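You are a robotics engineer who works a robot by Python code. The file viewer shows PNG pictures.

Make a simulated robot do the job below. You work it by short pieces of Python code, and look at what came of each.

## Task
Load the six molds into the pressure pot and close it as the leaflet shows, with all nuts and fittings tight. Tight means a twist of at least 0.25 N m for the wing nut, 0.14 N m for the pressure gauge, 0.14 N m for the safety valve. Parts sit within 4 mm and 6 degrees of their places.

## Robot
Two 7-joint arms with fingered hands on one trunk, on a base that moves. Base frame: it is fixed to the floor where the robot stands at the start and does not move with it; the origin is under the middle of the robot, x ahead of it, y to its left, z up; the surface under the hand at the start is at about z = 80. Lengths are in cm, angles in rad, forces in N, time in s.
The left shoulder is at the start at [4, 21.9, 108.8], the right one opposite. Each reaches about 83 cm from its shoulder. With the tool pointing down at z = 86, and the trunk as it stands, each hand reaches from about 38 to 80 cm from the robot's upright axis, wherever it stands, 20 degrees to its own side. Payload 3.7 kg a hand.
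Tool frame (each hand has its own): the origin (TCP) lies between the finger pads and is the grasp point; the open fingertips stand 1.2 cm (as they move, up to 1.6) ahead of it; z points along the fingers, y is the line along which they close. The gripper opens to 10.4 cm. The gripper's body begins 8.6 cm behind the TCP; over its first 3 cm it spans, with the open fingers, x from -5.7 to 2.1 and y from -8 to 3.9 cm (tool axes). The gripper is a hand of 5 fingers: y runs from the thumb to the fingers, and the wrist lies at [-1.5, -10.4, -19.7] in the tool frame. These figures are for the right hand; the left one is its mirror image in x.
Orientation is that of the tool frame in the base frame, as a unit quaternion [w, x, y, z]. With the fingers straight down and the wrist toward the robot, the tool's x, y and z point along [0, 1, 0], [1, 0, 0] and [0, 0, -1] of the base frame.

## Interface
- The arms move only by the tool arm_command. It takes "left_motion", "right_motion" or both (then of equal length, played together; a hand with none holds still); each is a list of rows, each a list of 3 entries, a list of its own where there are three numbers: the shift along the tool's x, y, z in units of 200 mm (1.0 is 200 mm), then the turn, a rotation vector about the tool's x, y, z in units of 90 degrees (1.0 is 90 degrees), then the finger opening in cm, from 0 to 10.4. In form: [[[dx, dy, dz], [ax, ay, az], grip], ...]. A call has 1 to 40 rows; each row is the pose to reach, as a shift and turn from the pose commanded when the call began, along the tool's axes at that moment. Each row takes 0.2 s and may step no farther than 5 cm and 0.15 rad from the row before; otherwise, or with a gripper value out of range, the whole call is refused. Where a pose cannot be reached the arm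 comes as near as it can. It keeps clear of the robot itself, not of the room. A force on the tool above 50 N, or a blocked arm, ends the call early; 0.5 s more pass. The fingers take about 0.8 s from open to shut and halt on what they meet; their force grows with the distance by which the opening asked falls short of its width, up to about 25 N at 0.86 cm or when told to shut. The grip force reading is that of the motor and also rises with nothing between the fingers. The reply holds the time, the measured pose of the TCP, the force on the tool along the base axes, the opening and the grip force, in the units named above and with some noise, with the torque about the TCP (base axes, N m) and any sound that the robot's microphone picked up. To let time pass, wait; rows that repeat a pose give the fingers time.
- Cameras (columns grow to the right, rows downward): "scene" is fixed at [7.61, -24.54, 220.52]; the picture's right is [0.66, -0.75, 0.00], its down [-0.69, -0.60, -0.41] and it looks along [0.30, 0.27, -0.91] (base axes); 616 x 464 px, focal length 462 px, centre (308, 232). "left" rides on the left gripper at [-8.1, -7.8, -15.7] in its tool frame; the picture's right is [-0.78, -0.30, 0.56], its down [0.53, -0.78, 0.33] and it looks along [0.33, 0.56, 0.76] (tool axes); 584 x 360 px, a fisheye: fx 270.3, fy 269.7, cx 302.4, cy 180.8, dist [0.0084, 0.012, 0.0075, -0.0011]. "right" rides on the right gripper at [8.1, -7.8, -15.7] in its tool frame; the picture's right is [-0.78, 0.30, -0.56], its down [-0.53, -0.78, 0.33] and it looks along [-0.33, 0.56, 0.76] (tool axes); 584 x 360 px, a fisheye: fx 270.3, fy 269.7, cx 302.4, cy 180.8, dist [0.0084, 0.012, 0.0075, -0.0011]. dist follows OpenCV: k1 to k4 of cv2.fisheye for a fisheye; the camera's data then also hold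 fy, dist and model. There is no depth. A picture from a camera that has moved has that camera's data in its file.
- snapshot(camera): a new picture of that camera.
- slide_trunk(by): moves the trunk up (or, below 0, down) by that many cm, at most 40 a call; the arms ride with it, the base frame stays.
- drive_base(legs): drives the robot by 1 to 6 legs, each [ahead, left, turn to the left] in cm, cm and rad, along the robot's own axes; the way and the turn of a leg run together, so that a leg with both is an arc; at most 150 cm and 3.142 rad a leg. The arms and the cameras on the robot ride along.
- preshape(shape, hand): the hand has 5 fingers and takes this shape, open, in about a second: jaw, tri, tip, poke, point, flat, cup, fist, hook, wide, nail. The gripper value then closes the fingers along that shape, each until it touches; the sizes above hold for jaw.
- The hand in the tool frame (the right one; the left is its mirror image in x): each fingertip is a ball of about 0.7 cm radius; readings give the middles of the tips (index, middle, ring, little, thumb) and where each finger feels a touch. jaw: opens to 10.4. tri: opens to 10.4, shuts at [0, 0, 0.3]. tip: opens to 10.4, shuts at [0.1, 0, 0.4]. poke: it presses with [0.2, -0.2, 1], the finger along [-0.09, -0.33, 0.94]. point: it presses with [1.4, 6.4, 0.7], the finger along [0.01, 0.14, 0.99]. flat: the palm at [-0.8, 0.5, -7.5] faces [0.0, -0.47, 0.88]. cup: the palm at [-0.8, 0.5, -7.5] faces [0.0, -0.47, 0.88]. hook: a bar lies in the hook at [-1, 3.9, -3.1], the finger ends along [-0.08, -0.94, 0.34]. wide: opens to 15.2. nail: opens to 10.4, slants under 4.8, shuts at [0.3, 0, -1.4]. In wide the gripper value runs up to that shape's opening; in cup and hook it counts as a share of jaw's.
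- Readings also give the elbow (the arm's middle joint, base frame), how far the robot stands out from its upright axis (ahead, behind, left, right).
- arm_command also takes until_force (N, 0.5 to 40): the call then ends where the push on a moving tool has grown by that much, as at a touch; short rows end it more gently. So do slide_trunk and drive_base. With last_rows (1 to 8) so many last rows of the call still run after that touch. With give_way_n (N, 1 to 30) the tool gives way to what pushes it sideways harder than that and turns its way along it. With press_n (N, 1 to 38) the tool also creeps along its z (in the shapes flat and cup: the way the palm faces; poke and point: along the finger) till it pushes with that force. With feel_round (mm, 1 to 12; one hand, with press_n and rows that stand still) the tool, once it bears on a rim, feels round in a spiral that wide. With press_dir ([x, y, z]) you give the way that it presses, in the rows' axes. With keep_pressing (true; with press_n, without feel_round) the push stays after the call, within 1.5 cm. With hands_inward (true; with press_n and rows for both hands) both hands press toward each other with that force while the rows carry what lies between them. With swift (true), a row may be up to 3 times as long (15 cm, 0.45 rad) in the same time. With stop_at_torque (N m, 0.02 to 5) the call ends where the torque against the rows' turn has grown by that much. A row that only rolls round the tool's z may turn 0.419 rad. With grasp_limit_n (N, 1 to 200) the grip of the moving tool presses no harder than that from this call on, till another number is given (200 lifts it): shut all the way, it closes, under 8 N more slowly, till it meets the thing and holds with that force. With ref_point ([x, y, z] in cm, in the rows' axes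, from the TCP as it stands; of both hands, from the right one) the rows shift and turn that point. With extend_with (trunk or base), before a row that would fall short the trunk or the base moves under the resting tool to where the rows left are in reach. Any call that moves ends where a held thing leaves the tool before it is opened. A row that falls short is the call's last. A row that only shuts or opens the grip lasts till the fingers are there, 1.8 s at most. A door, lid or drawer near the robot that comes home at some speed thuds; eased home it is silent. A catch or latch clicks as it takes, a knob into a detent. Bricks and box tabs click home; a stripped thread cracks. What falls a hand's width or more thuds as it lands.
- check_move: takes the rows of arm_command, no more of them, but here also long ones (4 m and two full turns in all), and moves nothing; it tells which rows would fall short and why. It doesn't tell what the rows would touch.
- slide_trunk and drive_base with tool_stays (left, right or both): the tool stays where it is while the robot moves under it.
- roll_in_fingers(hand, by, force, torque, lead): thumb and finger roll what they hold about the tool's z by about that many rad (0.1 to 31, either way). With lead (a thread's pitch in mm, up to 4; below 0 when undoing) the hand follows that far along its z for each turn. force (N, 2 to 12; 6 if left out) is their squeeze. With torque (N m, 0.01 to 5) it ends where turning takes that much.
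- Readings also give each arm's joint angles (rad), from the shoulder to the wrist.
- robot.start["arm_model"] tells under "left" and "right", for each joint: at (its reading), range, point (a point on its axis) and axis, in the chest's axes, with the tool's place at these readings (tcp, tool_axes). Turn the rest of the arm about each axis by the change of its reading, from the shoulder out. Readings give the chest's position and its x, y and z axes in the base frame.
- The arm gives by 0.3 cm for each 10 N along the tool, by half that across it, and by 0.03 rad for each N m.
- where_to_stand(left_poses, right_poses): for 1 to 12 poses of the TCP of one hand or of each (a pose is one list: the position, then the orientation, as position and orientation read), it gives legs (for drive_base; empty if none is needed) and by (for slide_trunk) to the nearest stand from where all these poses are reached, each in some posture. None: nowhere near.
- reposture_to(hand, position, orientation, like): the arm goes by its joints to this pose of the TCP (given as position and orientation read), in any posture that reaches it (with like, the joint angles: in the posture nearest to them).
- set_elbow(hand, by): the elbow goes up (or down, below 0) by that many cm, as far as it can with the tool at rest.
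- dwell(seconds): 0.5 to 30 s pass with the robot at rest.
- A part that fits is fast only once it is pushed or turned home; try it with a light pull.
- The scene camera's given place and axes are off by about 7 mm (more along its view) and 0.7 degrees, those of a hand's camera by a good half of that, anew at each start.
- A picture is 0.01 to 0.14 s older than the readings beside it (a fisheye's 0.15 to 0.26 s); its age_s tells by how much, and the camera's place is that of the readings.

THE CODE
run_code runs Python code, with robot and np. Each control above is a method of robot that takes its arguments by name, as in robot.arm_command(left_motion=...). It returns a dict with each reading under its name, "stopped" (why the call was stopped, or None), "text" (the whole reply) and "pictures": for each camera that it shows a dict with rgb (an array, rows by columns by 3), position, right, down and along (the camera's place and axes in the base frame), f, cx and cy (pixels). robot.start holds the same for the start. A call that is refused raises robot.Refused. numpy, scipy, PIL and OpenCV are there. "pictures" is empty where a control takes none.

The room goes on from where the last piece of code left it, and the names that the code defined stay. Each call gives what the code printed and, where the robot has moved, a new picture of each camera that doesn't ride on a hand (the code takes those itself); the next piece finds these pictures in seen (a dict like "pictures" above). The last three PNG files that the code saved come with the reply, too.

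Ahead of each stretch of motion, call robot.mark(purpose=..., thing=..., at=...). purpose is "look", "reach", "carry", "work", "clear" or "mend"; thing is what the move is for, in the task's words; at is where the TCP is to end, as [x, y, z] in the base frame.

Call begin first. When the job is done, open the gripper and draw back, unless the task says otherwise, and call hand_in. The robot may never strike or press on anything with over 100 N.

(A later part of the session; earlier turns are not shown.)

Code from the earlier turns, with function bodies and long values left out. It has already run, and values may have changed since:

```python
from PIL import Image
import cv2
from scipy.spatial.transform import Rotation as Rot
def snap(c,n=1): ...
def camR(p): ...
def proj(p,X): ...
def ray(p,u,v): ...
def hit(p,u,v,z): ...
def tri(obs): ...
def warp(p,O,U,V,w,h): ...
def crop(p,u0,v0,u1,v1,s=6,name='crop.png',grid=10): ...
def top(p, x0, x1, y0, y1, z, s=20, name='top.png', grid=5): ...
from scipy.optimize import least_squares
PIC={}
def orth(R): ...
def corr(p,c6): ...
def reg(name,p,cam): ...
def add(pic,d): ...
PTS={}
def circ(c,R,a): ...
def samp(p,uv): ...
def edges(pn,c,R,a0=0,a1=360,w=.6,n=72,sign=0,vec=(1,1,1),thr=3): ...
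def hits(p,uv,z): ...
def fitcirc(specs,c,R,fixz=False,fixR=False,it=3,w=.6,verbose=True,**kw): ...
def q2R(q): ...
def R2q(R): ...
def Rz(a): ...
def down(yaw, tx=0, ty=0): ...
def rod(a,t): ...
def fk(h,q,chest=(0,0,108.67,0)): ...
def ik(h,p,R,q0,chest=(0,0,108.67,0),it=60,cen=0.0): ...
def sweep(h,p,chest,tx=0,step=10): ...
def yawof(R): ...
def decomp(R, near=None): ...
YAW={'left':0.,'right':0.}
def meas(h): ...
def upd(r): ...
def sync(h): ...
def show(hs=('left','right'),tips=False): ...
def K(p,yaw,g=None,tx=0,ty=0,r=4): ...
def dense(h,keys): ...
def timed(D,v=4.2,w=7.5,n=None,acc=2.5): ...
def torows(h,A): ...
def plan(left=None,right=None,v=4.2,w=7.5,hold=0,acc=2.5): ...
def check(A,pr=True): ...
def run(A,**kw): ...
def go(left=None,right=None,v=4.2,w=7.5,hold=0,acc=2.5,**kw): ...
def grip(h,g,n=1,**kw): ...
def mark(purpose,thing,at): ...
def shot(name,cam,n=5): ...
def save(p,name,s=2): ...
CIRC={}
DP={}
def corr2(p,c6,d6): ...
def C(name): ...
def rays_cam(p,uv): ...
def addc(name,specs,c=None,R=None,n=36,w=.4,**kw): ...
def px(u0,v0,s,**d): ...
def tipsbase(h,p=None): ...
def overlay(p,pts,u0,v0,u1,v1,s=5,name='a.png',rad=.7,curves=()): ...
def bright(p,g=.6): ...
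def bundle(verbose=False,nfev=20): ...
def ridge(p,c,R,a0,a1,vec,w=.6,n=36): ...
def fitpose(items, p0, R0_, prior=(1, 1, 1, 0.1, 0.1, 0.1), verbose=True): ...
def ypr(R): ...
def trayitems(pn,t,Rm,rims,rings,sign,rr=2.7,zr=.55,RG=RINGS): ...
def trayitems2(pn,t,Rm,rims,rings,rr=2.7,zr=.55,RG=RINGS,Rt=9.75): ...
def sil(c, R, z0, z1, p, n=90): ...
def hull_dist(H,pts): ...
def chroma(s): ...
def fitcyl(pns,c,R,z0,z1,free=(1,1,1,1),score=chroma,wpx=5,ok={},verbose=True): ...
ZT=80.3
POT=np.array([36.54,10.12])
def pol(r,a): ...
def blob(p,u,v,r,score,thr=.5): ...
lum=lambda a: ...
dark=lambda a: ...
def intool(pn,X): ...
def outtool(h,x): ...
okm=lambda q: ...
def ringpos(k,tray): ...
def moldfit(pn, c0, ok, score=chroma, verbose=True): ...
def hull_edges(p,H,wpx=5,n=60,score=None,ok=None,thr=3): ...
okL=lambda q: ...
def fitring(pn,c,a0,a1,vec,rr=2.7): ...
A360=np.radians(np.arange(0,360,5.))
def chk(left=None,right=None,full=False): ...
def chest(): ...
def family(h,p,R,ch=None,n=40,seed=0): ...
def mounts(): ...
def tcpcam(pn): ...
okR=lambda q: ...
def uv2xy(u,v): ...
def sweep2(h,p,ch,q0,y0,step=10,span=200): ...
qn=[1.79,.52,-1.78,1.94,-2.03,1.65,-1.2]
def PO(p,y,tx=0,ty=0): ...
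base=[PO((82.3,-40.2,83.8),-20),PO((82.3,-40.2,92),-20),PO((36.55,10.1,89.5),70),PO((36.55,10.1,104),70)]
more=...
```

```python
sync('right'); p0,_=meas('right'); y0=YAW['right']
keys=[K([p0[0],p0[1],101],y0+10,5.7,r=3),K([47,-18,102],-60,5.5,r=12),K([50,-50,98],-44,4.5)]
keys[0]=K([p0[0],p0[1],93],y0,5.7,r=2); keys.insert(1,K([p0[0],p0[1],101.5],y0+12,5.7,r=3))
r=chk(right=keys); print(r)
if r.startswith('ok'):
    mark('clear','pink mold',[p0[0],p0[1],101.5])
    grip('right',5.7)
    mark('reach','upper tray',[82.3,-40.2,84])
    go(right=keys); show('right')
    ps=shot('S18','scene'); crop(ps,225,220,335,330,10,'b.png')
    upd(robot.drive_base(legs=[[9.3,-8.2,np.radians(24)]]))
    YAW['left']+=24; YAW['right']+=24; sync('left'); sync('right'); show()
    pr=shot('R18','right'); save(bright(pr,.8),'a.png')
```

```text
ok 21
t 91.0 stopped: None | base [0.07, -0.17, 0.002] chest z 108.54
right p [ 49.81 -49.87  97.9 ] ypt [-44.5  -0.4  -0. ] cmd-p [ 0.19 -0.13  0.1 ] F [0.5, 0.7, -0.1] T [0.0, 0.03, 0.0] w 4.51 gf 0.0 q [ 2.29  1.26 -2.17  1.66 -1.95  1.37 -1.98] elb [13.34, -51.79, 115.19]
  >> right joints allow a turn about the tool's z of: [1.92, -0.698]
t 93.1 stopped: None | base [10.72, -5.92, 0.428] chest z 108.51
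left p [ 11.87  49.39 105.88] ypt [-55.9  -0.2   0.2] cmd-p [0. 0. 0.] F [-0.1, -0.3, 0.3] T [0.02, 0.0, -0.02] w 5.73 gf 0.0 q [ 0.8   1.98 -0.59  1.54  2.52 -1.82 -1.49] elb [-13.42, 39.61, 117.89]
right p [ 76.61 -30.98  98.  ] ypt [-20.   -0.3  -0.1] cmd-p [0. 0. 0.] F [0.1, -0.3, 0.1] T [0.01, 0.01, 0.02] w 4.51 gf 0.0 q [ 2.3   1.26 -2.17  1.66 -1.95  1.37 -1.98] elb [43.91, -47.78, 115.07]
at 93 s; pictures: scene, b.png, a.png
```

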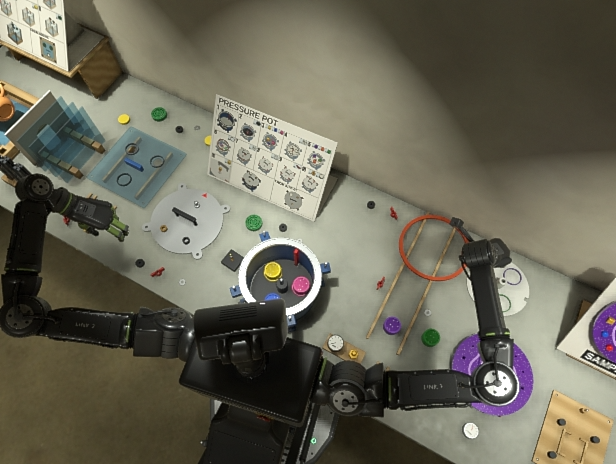

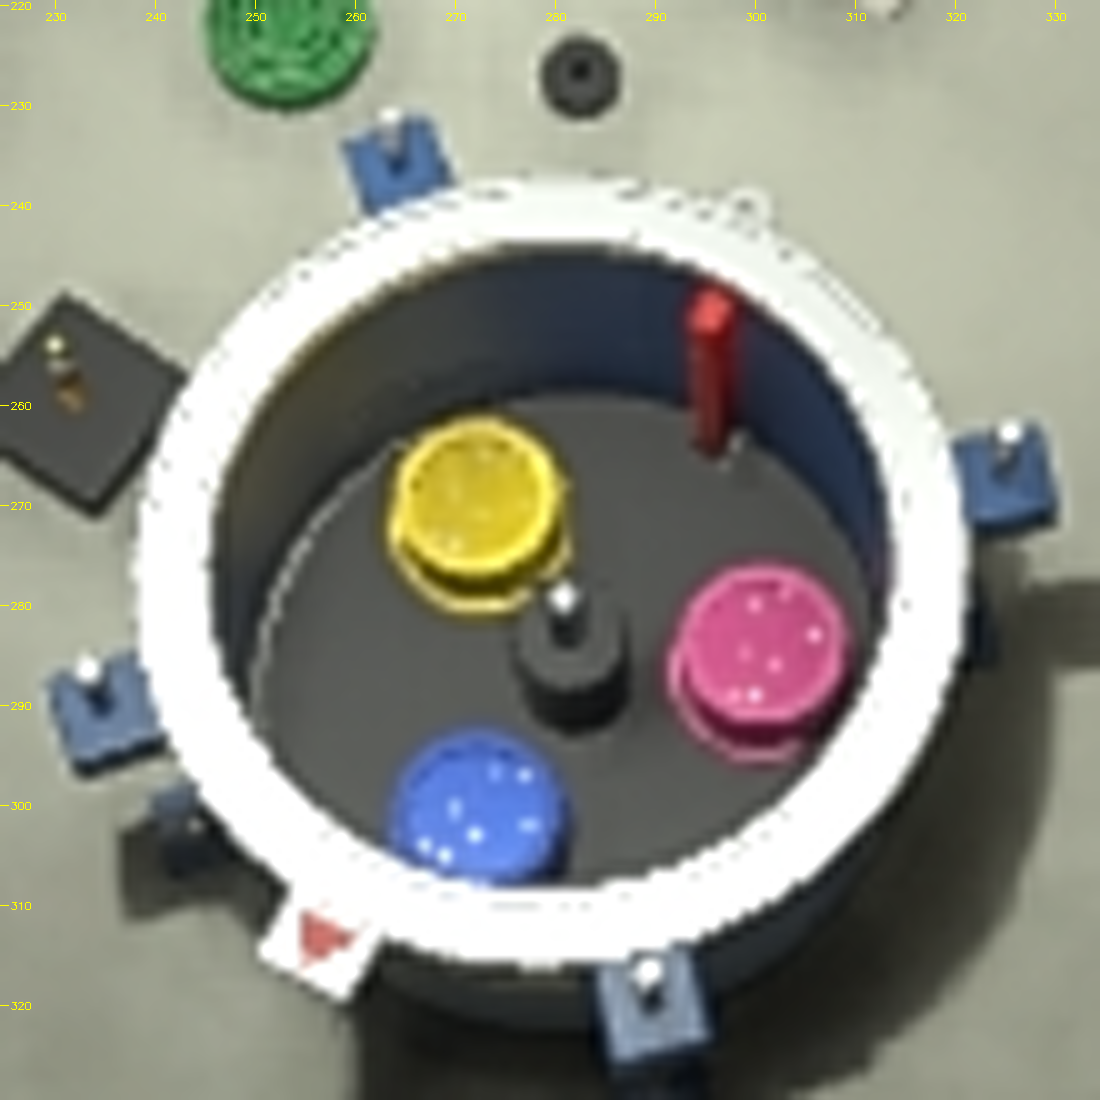

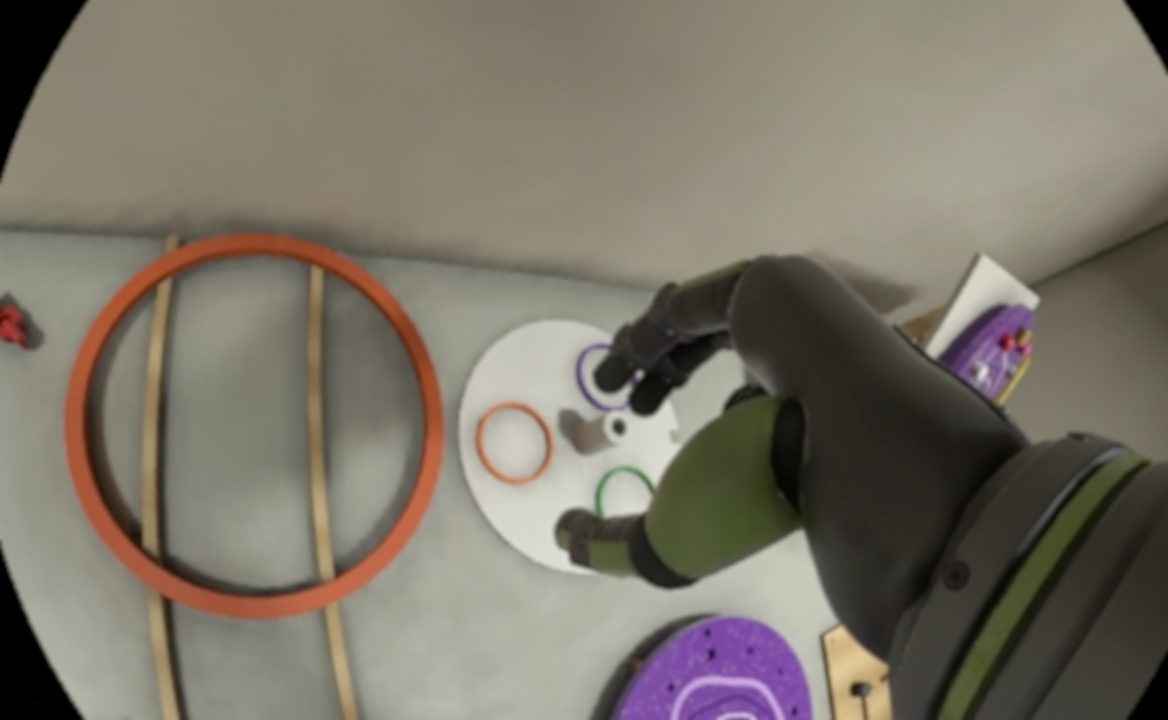

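```python
pr=C('R18'); print('hub pred',proj(pr,PTS['hub']),'seen',blob(pr,309,213.5,5,dark))
RW={'green':(-60,(-1,.5,-.5)),'purple':(60,(0,-1,0)),'orange':(180,(.3,-.5,-.8))}
t0=np.array([82.35,-40.2,80.75]); R0_=Rz(-78)
for i in range(2): t0,R0_=fitpose(trayitems2('S15',t0,R0_,[(20,340,-1)],[('green',0,360),('orange',0,360),('purple',-90,200)],RG=RW),t0,R0_,prior=(1,1,.01,.001,.001,.1))
print('scene',t0,ypr(R0_)); WT0=(t0.copy(),R0_.copy())
for i in range(2): t0,R0_=fitpose(trayitems2('R18',t0,R0_,[(100,250,-1)],[('green',60,200),('orange',0,360),('purple',120,200)],RG=RW),t0,R0_,prior=(1,1,.01,.001,.001,.1))
print('right',t0,ypr(R0_),'tcp',tcpcam('R18')[0],meas('right')[0])
print(fitcirc([('R18',0,360)],*CIRC['gaskO'],fixz=True,sign=-1,vec=(1,-1,0)),CIRC['gaskO'])
for yw in(-50,-35,-20,-5):
    keys=[K([*t0[:2],92],yw,4.5),K([*t0[:2],84],yw,4.5,r=0),K([*t0[:2],94],yw,0),K([62,-15,104],yw+45,0,r=15),K([*POT,104],yw+90.5,0),K([*POT,89.5],yw+90.5,0)]
    print(yw,chk(right=keys))
```

```text
hub pred [308.9  213.02] seen (308.97192137986355, 213.20261732851984)
[(72, -0.07, 0.23), (36, -0.09, 0.13), (36, -0.05, 0.18), (36, -0.16, 0.16)]
[(72, -0.06, 0.24), (36, -0.08, 0.13), (36, -0.06, 0.16), (36, -0.18, 0.18)]
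scene [ 82.31 -40.28  80.75] [-78.44   0.01  -0.01]
[(72, -0.12, 0.3), (36, -0.27, 0.28), (36, -0.17, 0.4), (36, 0.01, 0.04)]
[(72, -0.17, 0.32), (36, -0.19, 0.21), (36, -0.21, 0.32), (36, 0.03, 0.04)]
right [ 82.55 -40.5   80.25] [-78.5    0.01  -0.07] tcp [ 76.63 -30.82  97.93] [ 76.61 -30.98  98.  ]
circle [ 79.71 -17.79  81.93] 11.59 n 74 med px 0.1
(array([ 79.71, -17.79,  81.93]), np.float64(11.591968126431857)) (array([ 79.61, -17.76,  81.93]), np.float64(11.668503864675074))
-50 ok 31
-35 ok 30
-20 ok 30
-5 ok 30
at 93 s; pictures: scene
```

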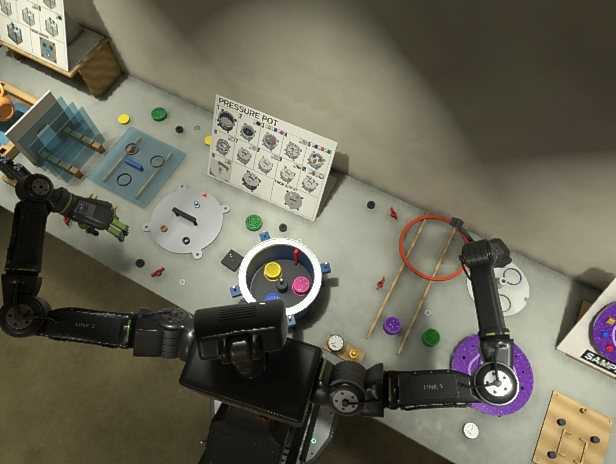

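```python
def fitpose(items,p0,R0_,prior=(1,1,1,.1,.1,.1),verbose=True,ref=None):
    E=[(p,np.array([ray(p,*q) for q in uv]),np.array(c,float),R,w) for p,uv,c,R,w in items if len(uv)]
    if ref is not None: p0,R0_=ref
    def res(x,det=False):
        t=p0+x[:3]; Rm=Rot.from_rotvec(x[3:]).as_matrix()@R0_; o=[]
        for p,d,c,R,w in E:
            oo=(p['position']-t)@Rm; dd=d@Rm; s=(c[2]-oo[2])/dd[:,2]; X=oo+dd*s[:,None]
            o.append((np.hypot(X[:,0]-c[0],X[:,1]-c[1])-R)/s*p['f']*w)
        if det: return [(len(e),round(float(np.median(e)),2),round(float(np.median(np.abs(e))),2)) for e in o]
        e=np.concatenate(o); return np.concatenate([np.sign(e)*np.sqrt(np.log1p((e/.6)**2))*.6,x/np.array(prior)*.8])
    s=least_squares(res,np.zeros(6),x_scale=np.array(prior))
    if verbose: print(res(s.x,True))
    return p0+s.x[:3],Rot.from_rotvec(s.x[3:]).as_matrix()@R0_
def fittray(pns,ref,spec,prior,RG,n=3):
    t,R=ref
    for i in range(n):
        it=[]
        for pn in pns: it+=trayitems2(pn,t,R,*spec[pn],RG=RG)
        t,R=fitpose(it,t,R,prior,verbose=(i==n-1),ref=ref)
    print(t,ypr(R)); return t,R
w=fittray(['R18'],WT0,{'R18':([(100,250,-1)],[('green',60,200),('orange',0,360),('purple',120,200)])},(1,1,.02,.001,.001,.1),RW)
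sync('right'); off=meas('right')[0]-tcpcam('R18')[0]; q=w[0][:2]+off[:2]*.7; print(q)
mark('reach','upper tray',[*q,84])
go(right=[K([*q,93],-36,4.3,r=4),K([*q,84],-36.5,4.3)],v=3.5); show('right')
grip('right',0,grasp_limit_n=200); show('right',True)
pr=shot('R19','right'); save(bright(pr,.9),'a.png')
```

```text
[(72, -0.56, 0.56), (36, 0.46, 0.56), (36, -0.48, 0.48), (36, 0.36, 0.38)]
[ 82.42 -40.31  80.72] [-78.34   0.02  -0.02]
[ 82.41 -40.42]
t 95.5 stopped: None | base [10.72, -5.92, 0.428] chest z 108.67
right p [ 82.39 -40.3   84.06] ypt [-36.4   0.2  -0.1] cmd-p [ 0.02 -0.12 -0.06] F [-0.5, 0.1, -0.1] T [-0.01, -0.01, 0.02] w 4.32 gf 0.0 q [ 1.83  1.22 -2.1   1.29 -2.05  1.08 -1.82] elb [46.45, -45.64, 110.88]
  >> right joints allow a turn about the tool's z of: [1.222, -0.698]
t 97.9 stopped: None | base [10.72, -5.92, 0.428] chest z 108.67
right p [ 82.3  -40.5   84.03] ypt [-36.4   0.2  -0.1] cmd-p [ 0.11  0.08 -0.03] F [0.1, -0.4, 1.0] T [-0.01, -0.03, -0.02] w 1.41 gf 24.6 q [ 1.83  1.23 -2.1   1.29 -2.05  1.08 -1.82] elb [46.32, -45.86, 110.68]
  tips [[0.9, 1.27, 0.41], [-0.94, 1.52, 0.3], [-2.48, -0.63, -6.53], [-3.7, -0.66, -7.07], [-0.01, -1.52, 0.26]]
  >> left_mean force: [0.07, 0.13, 0.08]
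  >> right_mean force: [-0.01, -0.13, 0.09]
  >> right_touch: [[0.72, 0.81, 0.42], [-0.88, 1.09, 0.27], -, -, [-0.06, -1.04, 0.16]]
  >> right joints allow a turn about the tool's z of: [1.222, -0.698]
at 98 s; pictures: scene, a.png
```

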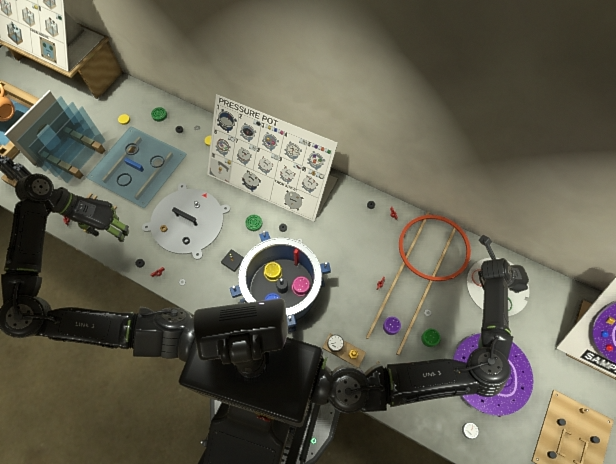

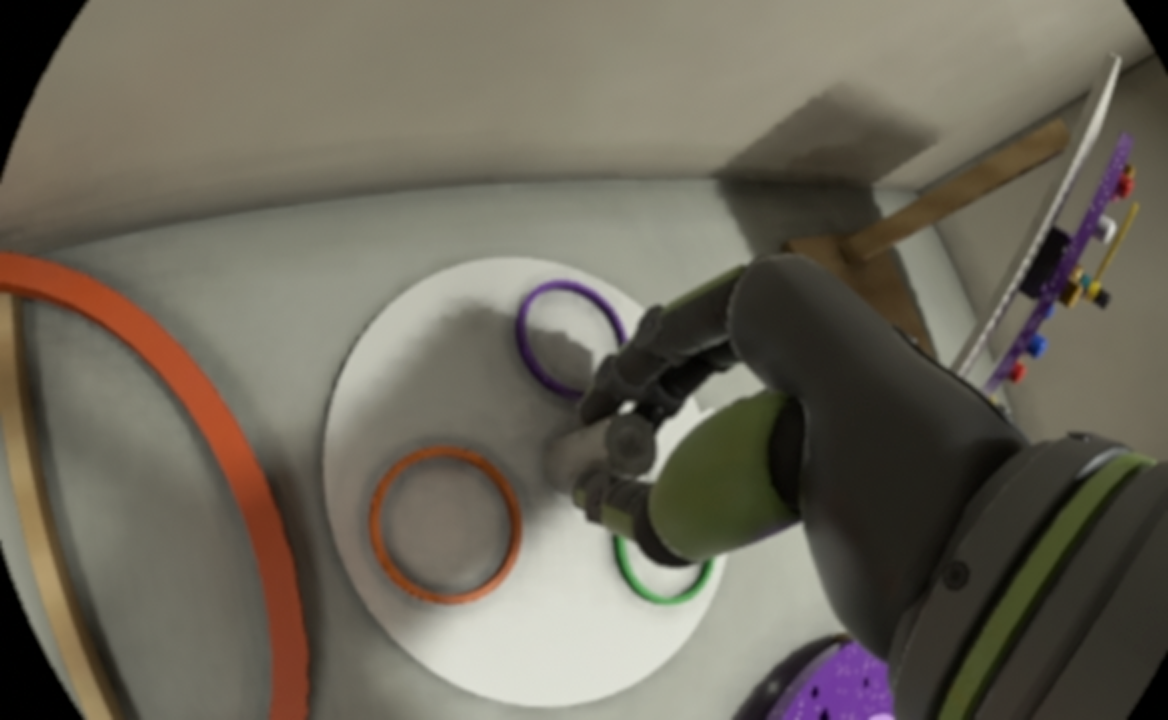

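```python
w=fittray(['R19'],w,{'R19':([(80,320,-1)],[('green',-130,-20),('orange',0,360),('purple',60,240)])},(1,1,.02,.001,.001,.1),RW)
t,R=tcpcam('R19'); WH=((w[0]-t)@R,R.T@w[1]); print('in tool',WH[0]); yawT=YAW['right']
sync('right'); p0,_=meas('right'); yw=YAW['right']+12.4-ypr(w[1])[0]; q=np.array([36.6,10.08,0])-down(yw)@WH[0]; print(yw,q)
keys=[K([*p0[:2],95],YAW['right'],0,r=6),K([62,-17,104],yw-45,0,r=15),K([*q[:2],104],yw,0,r=3),K([*q[:2],98.6],yw,0)]
r=chk(right=keys); print(r)
if r.startswith('ok'):
    mark('carry','upper tray',[*q[:2],89.5]); go(right=keys,v=4); show('right')
    pr=shot('R20','right'); save(bright(pr,.9),'a.png'); ps=shot('S20','scene'); crop(ps,225,220,335,330,10,'b.png'); pl=shot('L20','left'); save(pl,'c.png')
```

```text
[(66, 0.1, 0.35), (30, -0.74, 0.78), (36, -0.79, 0.79), (36, 0.14, 0.65)]
[ 82.26 -40.4   80.69] [-75.28   0.05  -0.02]
in tool [-0.2   0.01  3.28]
51.32281284346854 [36.43 10.2   3.28]
ok 23
t 103.8 stopped: None | base [10.72, -5.92, 0.428] chest z 108.53
right p [36.73 10.47 98.7 ] ypt [51.1  0.1 -0.1] cmd-p [-0.3  -0.27 -0.1 ] F [-0.5, -0.3, -1.2] T [0.01, -0.01, 0.01] w 1.43 gf 24.7 q [ 2.18  0.3  -1.66  2.31 -1.73  1.25 -1.49] elb [49.71, -20.84, 126.22]
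  >> right_touch: [[0.54, 0.94, 0.41], [-0.87, 1.06, 0.27], -, -, [-0.27, -0.97, 0.17]]
  >> right joints allow a turn about the tool's z of: [5.76, -1.047]
at 104 s; pictures: scene, a.png, b.png, c.png
```

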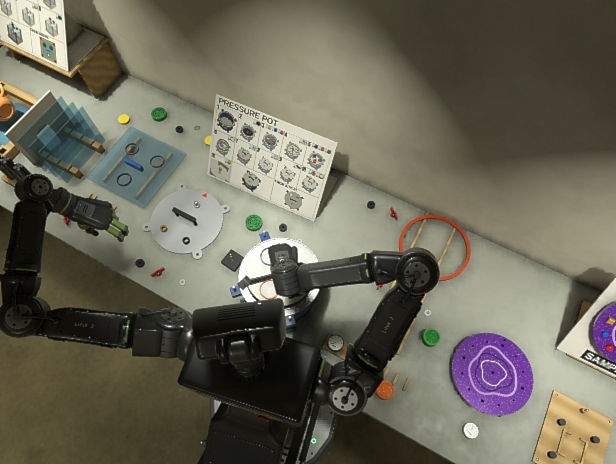

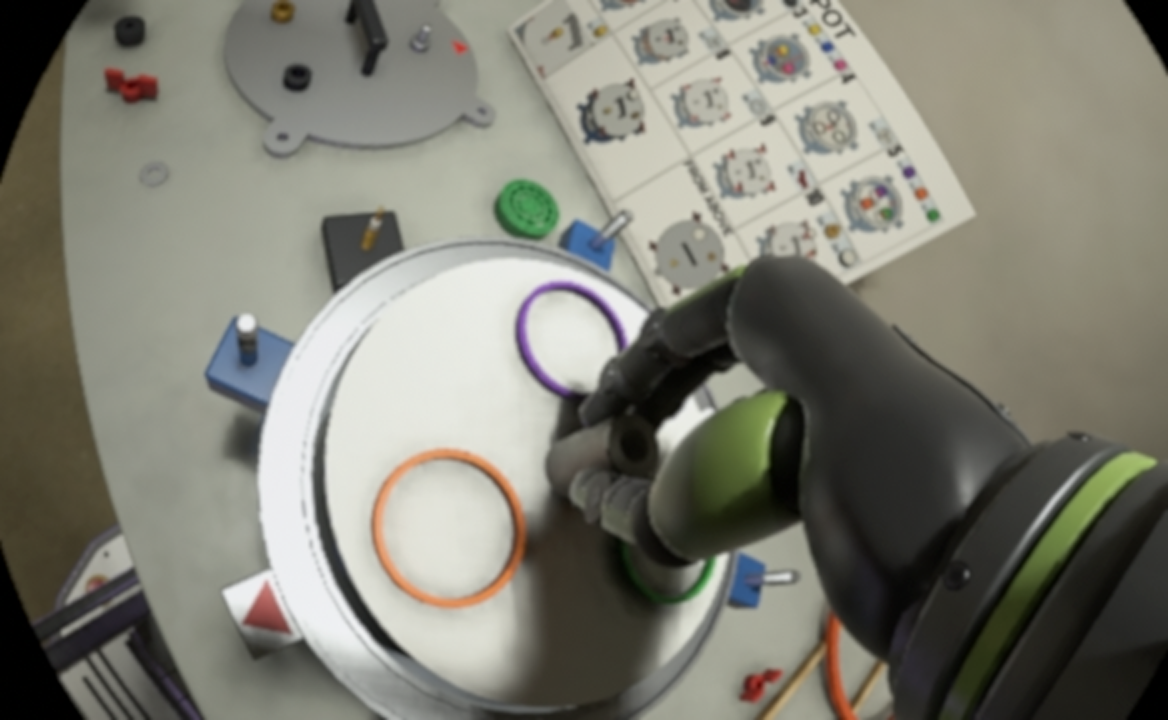

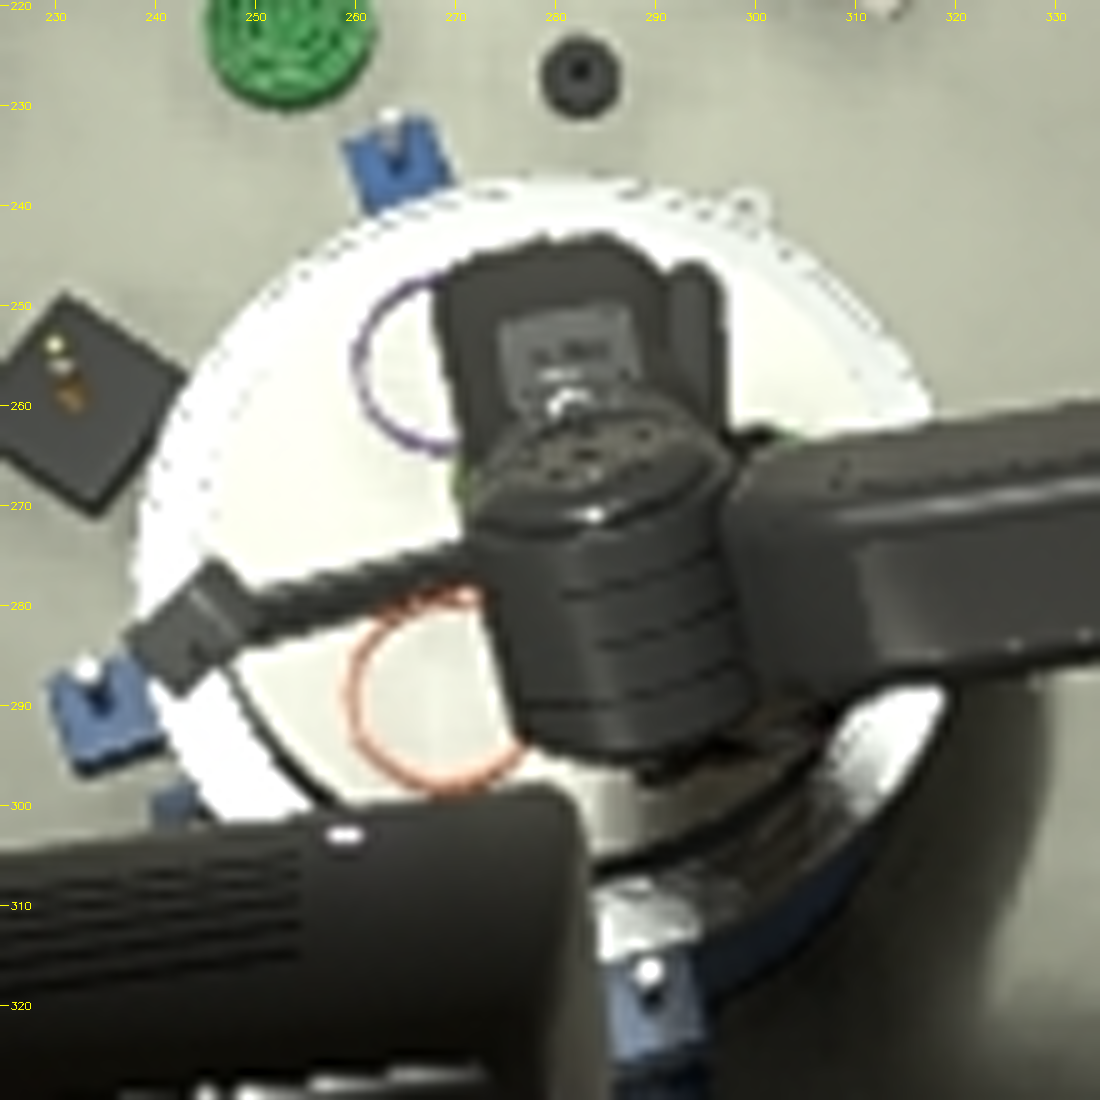

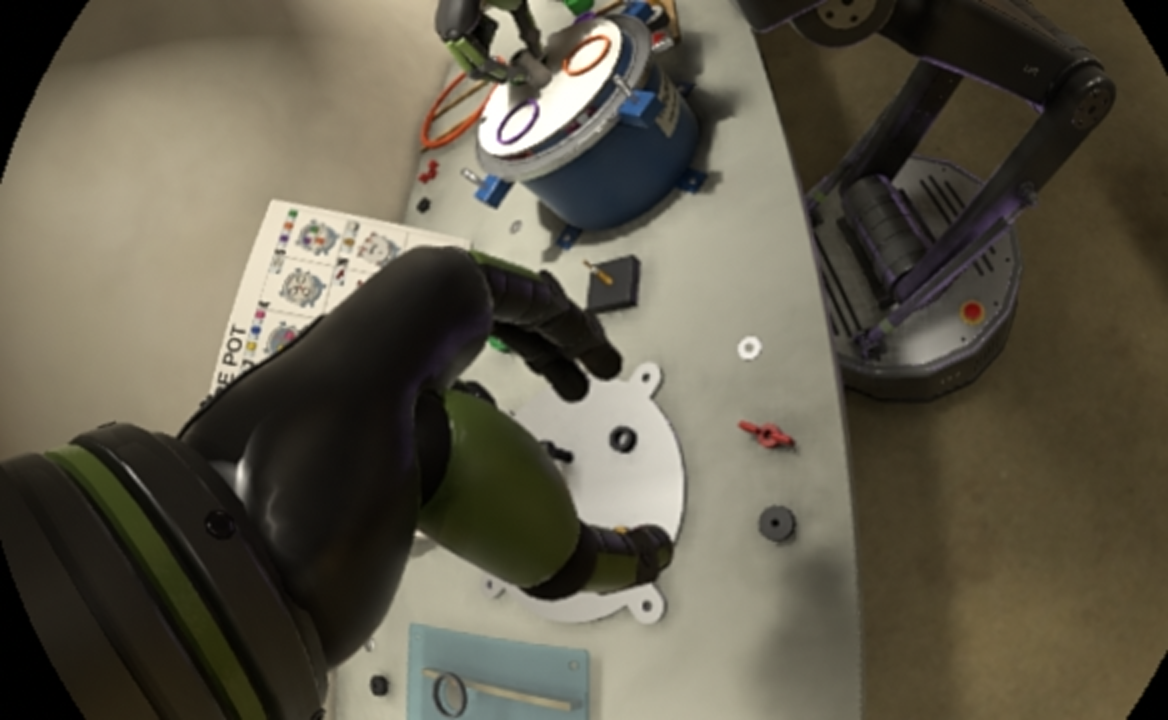

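```python
def patches(pn,keys,r=12,s=10,name='a.png',cols=6,g=.9,extra={}):
    p=bright(C(pn),g); tiles=[]
    for k in keys:
        uv=extra[k] if k in extra else proj(p,PTS[k]); u,v=int(round(uv[0])),int(round(uv[1]))
        im=cv2.copyMakeBorder(p['rgb'],r+60,r+60,r+60,r+60,cv2.BORDER_CONSTANT)
        a=im[v+60:v+60+2*r+1,u+60:u+60+2*r+1]
        if a.shape[:2]!=(2*r+1,2*r+1): a=np.zeros((2*r+1,2*r+1,3),np.uint8)
        a=cv2.resize(a,None,fx=s,fy=s,interpolation=cv2.INTER_CUBIC).copy()
        c=(int((uv[0]-u+r+.5)*s),int((uv[1]-v+r+.5)*s)); cv2.drawMarker(a,c,(0,255,255),cv2.MARKER_CROSS,9,1)
        for i in range(-10,11,5): 
            cv2.line(a,(c[0]+i*s,0),(c[0]+i*s,6),(255,255,0),1); cv2.line(a,(0,c[1]+i*s),(6,c[1]+i*s),(255,255,0),1)
        cv2.putText(a,f'{pn} {k} {uv[0]:.1f},{uv[1]:.1f}',(4,a.shape[0]-6),0,.45,(255,255,0),1); tiles.append(a)
    while len(tiles)%cols: tiles.append(np.zeros_like(tiles[0]))
    W=np.vstack([np.hstack(tiles[i:i+cols]) for i in range(0,len(tiles),cols)])
    if name: Image.fromarray(W).save(name)
    return W
def nudge(pn,**d):
    p=C(pn); add(pn,{k:proj(p,PTS[k])+np.array(v) for k,v in d.items()})
W=np.vstack([patches('R20',['sNL','sFL','sFR','wash2','lidNR','lidFR','gdisc','portB','wnC','dart','wnB'],name=None),patches('L20',['sNL','sFL','wash1','wash2','lidNR','portB','wnC','dart','lidFL','puckF'],name=None)])
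Image.fromarray(W).save('a.png')
```

```text
at 104 s; pictures: a.png
```

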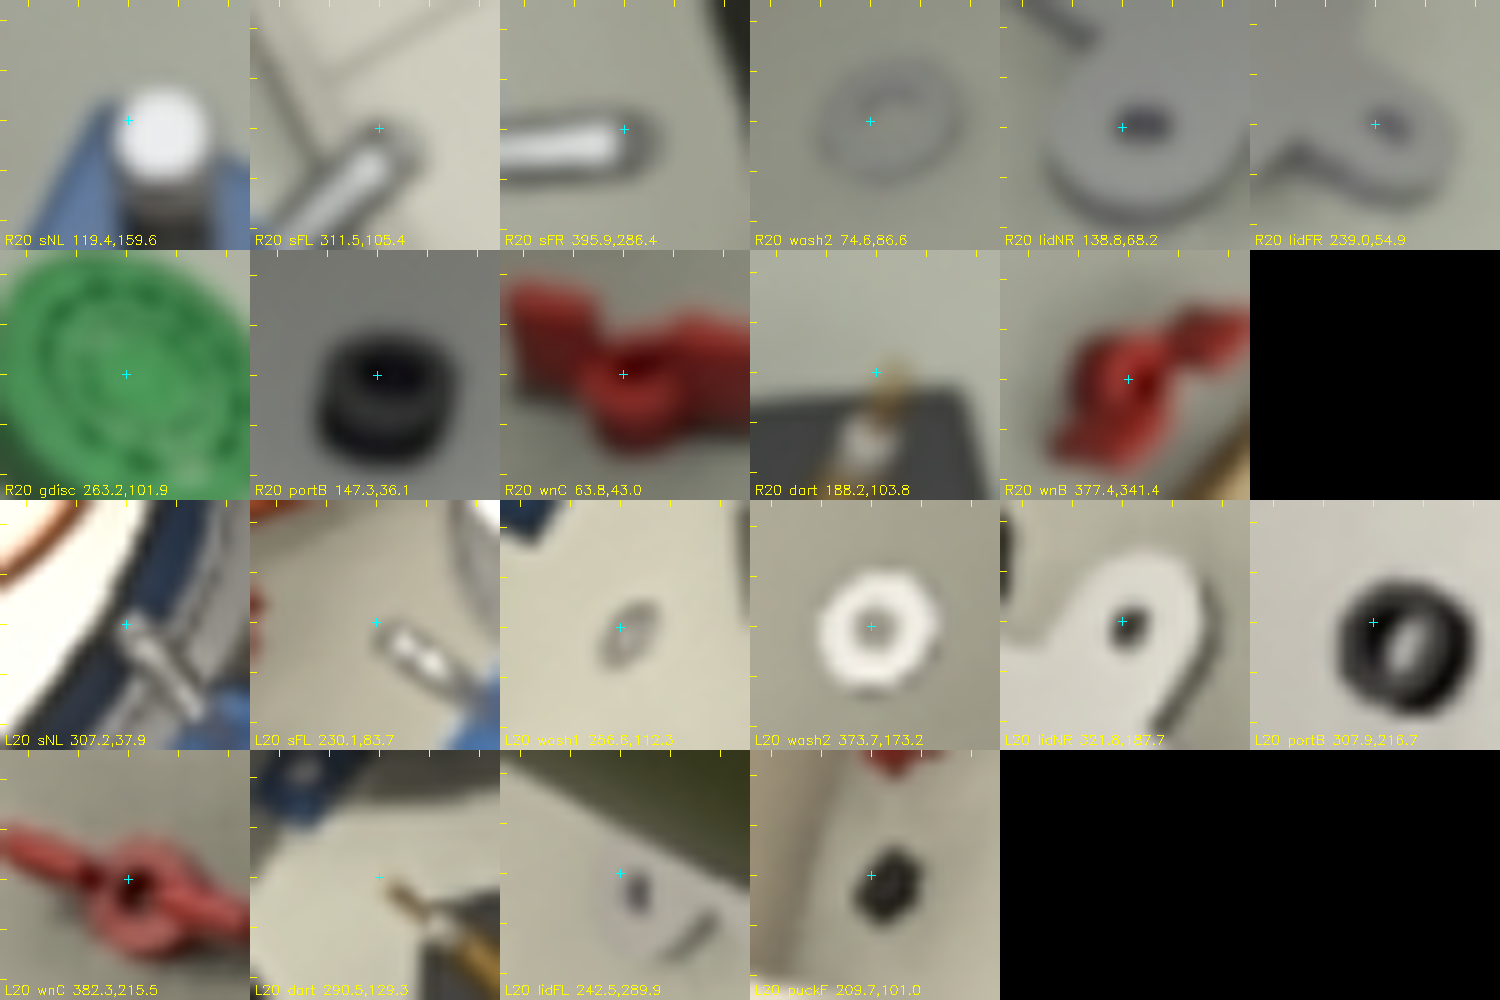

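```python
nudge('R20',sNL=(3.4,1.2),sFL=(1.3,1.8),sFR=(1.5,1.4),wash2=(2,0),lidNR=(2.1,-.2),lidFR=(1.4,.3),gdisc=(.9,.3),portB=(1.1,-.3),dart=(1.9,-.3),wnB=(1.9,.3))
nudge('L20',sNL=(.3,.5),sFL=(.6,.8),wash1=(.9,.8),wash2=(.7,.2),lidNR=(.8,.6),wnC=(1,.7),dart=(1.2,1.1),lidFL=(1.8,1.9))
PIC['R20']['loose']=2; PIC['L20']['loose']=2
bundle(['sNL','sFL','sFR','sNR','rimO','ribT','lidFL'])
S4=np.array([PTS[k][:2] for k in['sFR','sFL','sNL','sNR']]); ang=np.radians([-50,50,138,222])
s=least_squares(lambda x:(S4-x[:2]-x[3]*np.stack([np.cos(ang+x[2]),np.sin(ang+x[2])],1)).ravel(),[36.5,10,.2,13.4]); print('studs',s.x[:2],np.degrees(s.x[2]),s.x[3],s.fun)
t,R=tcpcam('R20'); ref=(t+R@WH[0],R@WH[1]); print('pred',ref[0],ypr(ref[1]))
spec={'R20':([(190,290,-1)],[('green',-130,-20),('orange',0,360),('purple',60,240)]),'S20':([],[('orange',80,200),('purple',50,160)]),'L20':([(30,170,-1)],[('orange',0,360),('purple',0,360)])}
for pns in(['R20'],['R20','S20'],['R20','S20','L20']): w2=fittray(pns,ref,spec,(1,1,.1,.03,.03,.1),RW)
pr=C('R20')
overlay(pr,[PTS['sNL'],PTS['sFL'],PTS['sFR']],100,90,420,360,4,'a.png',.3,[circ(*CIRC['rimO'],A360),w2[0]+circ([0,0,0],9.75,A360)@w2[1].T,w2[0]+np.array([[x,y,0] for x in np.arange(8.6,9.8,.1) for y in(-.5,.5)])@w2[1].T]+[w2[0]+circ([5.8*np.cos(a),5.8*np.sin(a),.55],2.7,A360)@w2[1].T for a in np.radians([-60,60,180])]);
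```

```text
sFL [42.69 21.96 97.02] sd [0.03 0.03 0.08] {'L0': [0.4, 0.4], 'R0': [-0.2, 0.4], 'L4': [0.1, 0.3], 'S8': [-0.1, 0.3], 'L10': [-0.0, 0.1], 'R20': [0.4, -0.6], 'L20': [0.3, 0.1]}
sFR [47.18  1.97 97.04] sd [0.03 0.03 0.08] {'L0': [0.1, -0.1], 'R0': [0.0, 0.3], 'R1': [0.2, -0.1], 'S3': [0.1, 0.1], 'R15': [-0.1, 0.2], 'R16': [-0.1, -0.1], 'R20': [0.0, -0.4]}
ribT [45.77 12.14 92.4 ] sd [0.06 0.05 0.16] {'L0': [0.2, 0.2], 'R0': [0.1, -0.2], 'S8': [0.1, -0.1]}
lidFL [41.24 61.37 81.02] sd [0.11 0.12 0.19] {'S0': [-0.1, -0.2], 'L0': [0.2, 0.0], 'L20': [-0.0, -0.0]}
sNL [24.94 16.72 96.96] sd [0.04 0.04 0.08] {'S0': [-0.2, -0.1], 'R0': [0.0, -0.3], 'L3': [0.2, 0.3], 'S3': [-0.1, -0.2], 'L4': [-0.4, 0.1], 'R20': [-0.4, -0.1], 'L20': [0.0, 0.0]}
sNR [28.82 -0.75 97.17] sd [0.06 0.06 0.19] {'S0': [-0.1, 0.0], 'R0': [0.0, -0.0], 'S3': [0.0, -0.0]}
rimO [36.58 10.11 93.89 11.94] sd [0.03 0.03 0.09 0.03] {'S0': (0.16, 0.22), 'L0': (0.03, 0.24), 'R0': (0.39, 0.39), 'R1': (-0.14, 0.18), 'S1': (0.24, 0.26), 'L4': (-0.4, 0.4)}
its 3 [('L1', [0.6, -2.7]), ('L1', [1.2, -1.2]), ('L1', [-0.2, -3.1]), ('R1', [0.5, 1.7]), ('R1', [0.5, 1.0]), ('R1', [0.2, 1.6]), ('R1', [1.4, -1.9]), ('R1', [0.2, 0.4])]
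scene [0.17 0.25 0.83] [0.88 0.5  0.1 ]
left [-0.17  0.33  0.16] [-0.02  0.26 -0.18]
right [-0.08  0.22 -0.5 ] [-0.17 -0.24  0.04]
{'L0': ([-0.04, 0.03, 0.01], [0.01, 0.02, 0.04]), 'R0': ([-0.04, 0.04, 0.01], [0.11, 0.08, 0.14]), 'L1': ([0.1, -0.03, -0.07], [-0.11, -0.07, -0.08]), 'R1': ([-0.02, -0.0, 0.0], [0.06, 0.08, 0.05]), 'L2': ([-0.05, 0.03, 0.02], [0.11, 0.11, 0.06]), 'L3': ([0.04, 0.01, -0.03], [0.02, -0.14, 0.0]), 'L4': ([0.04, -0.04, 0.09], [-0.05, 0.06, 0.0]), 'L8': ([-0.05, 0.04, -0.01], [0.11, 0.12, 0.11]), 'L9': ([0.09, -0.02, 0.03], [-0.04, -0.13, 0.01]), 'L10': ([-0.01, -0.01, -0.04], [-0.05, 0.01, 0.02]), 'R15': ([0.0, 0.01, 0.04], [-0.02, -0.13, 0.02]), 'R16': ([-0.0, -0.05, -0.06], [-0.03, 0.08, -0.07]), 'R17': ([-0.03, -0.01, 0.0], [-0.03, 0.04, -0.06]), 'R20': ([-0.09, 0.11, 0.0], [-0.1, 0.18, 0.11]), 'L20': ([0.03, -0.03, 0.0], [-0.03, -0.19, -0.09])}
studs [36.56 10.12] 12.50992284491099 13.357135851750826 [ 0.02 -0.02 -0.04 -0.01  0.01  0.03  0.01  0.  ]
pred [36.78 10.33 95.24] [12.23  0.1   0.2 ]
[(51, 0.19, 0.22), (31, -1.49, 1.49), (36, -0.15, 0.15), (36, -0.12, 0.13)]
[36.83 10.27 95.17] [12.35  0.1   1.51]
[(51, 0.2, 0.21), (31, -1.52, 1.52), (36, -0.1, 0.14), (36, -0.09, 0.12), (36, -0.24, 0.24), (36, -0.12, 0.12)]
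[36.84 10.26 95.16] [12.35  0.03  1.48]
[(53, 1.24, 1.24), (31, -0.15, 0.46), (36, -0.07, 0.23), (36, -0.03, 0.15), (36, -0.22, 0.22), (36, -0.14, 0.14), (72, -0.24, 0.25), (36, -0.23, 0.41), (36, -0.2, 0.34)]
[36.84 10.26 95.08] [12.43  0.86  0.3 ]
at 104 s; pictures: a.png
```

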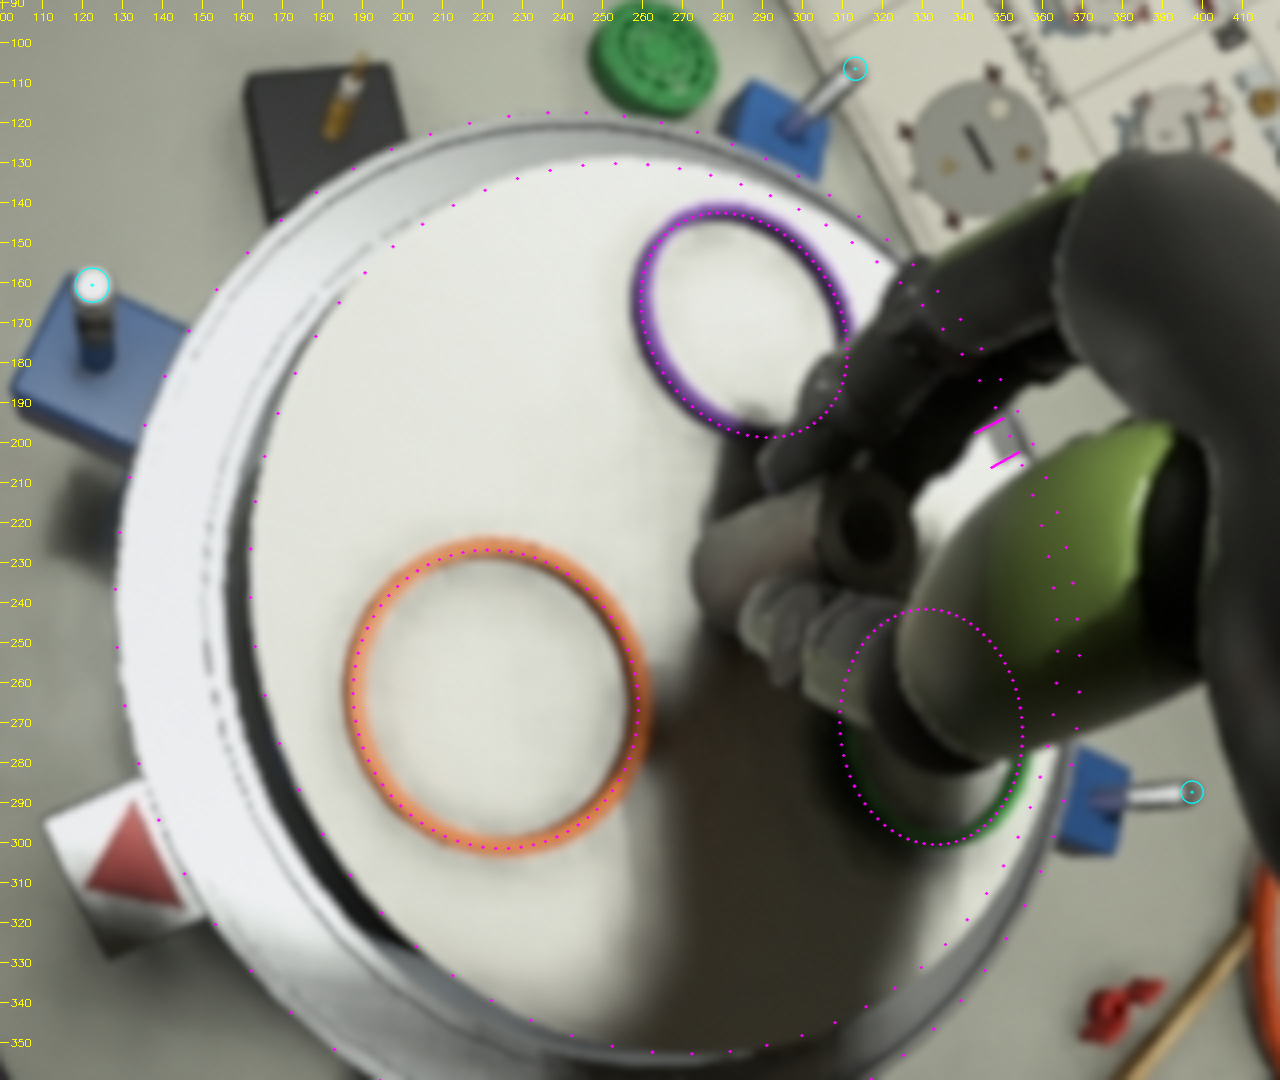

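```python
sync('right'); p0,_=meas('right'); y0=YAW['right']; q=p0[:2]+(np.array([36.58,10.07])-w2[0][:2])
go(right=[K([*q,97.9],y0,0,r=.3),K([*q,95.4],y0,0)],v=.8,until_force=2.5,hold=2); show('right',True)
pr=shot('R21','right'); pl=shot('L21','left'); DP['R21']=DP['R20'].copy(); DP['L21']=DP['L20'].copy()
t,R=tcpcam('R21'); ref=(t+R@WH[0],R@WH[1]); print('pred',ref[0],ypr(ref[1]))
spec={'R21':([(190,290,-1)],[('orange',0,360),('purple',60,240)]),'L21':([],[('orange',0,360),('purple',-60,100)])}
w3=fittray(['R21'],ref,spec,(1,1,.1,.1,.1,.1),RW)
crop(C('R21'),100,80,420,360,4,'a.png'); crop(C('L21'),220,0,360,110,8,'b.png');
```

```text
t 106.0 stopped: stopped in row 7 (right hand): the force on the tool changed by as much as was asked; the commanded pose now lies on the row's line, as far along as the tool got | base [10.72, -5.92, 0.428] chest z 108.48
right p [36.24 10.22 95.56] ypt [51.1  0.2 -0.2] cmd-p [0. 0. 0.] F [0.3, -0.1, -0.8] T [0.03, -0.04, -0.03] w 1.39 gf 24.9 q [ 2.15  0.26 -1.72  2.35 -1.83  1.23 -1.4 ] elb [49.65, -19.08, 125.71]
  tips [[0.76, 1.29, 0.23], [-0.94, 1.52, 0.3], [-2.43, -0.49, -6.51], [-3.74, -0.58, -7.11], [-0.13, -1.52, 0.19]]
  >> right_touch: [[0.64, 0.91, 0.27], [-0.95, 1.14, 0.23], -, -, [-0.19, -1.02, 0.18]]
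  >> right joints allow a turn about the tool's z of: [6.109, -1.047]
  >> stopped in row 7 (right hand): the force on the tool changed by as much as was asked; the commanded pose now lies on the row's line, as far along as the tool got
pred [36.22 10.32 92.29] [12.25  0.01  0.24]
[(50, -0.08, 0.19), (36, -0.01, 0.13), (36, -0.07, 0.12)]
[36.51 10.12 92.25] [14.86 -4.43  2.33]
at 106 s; pictures: scene, a.png, b.png
```

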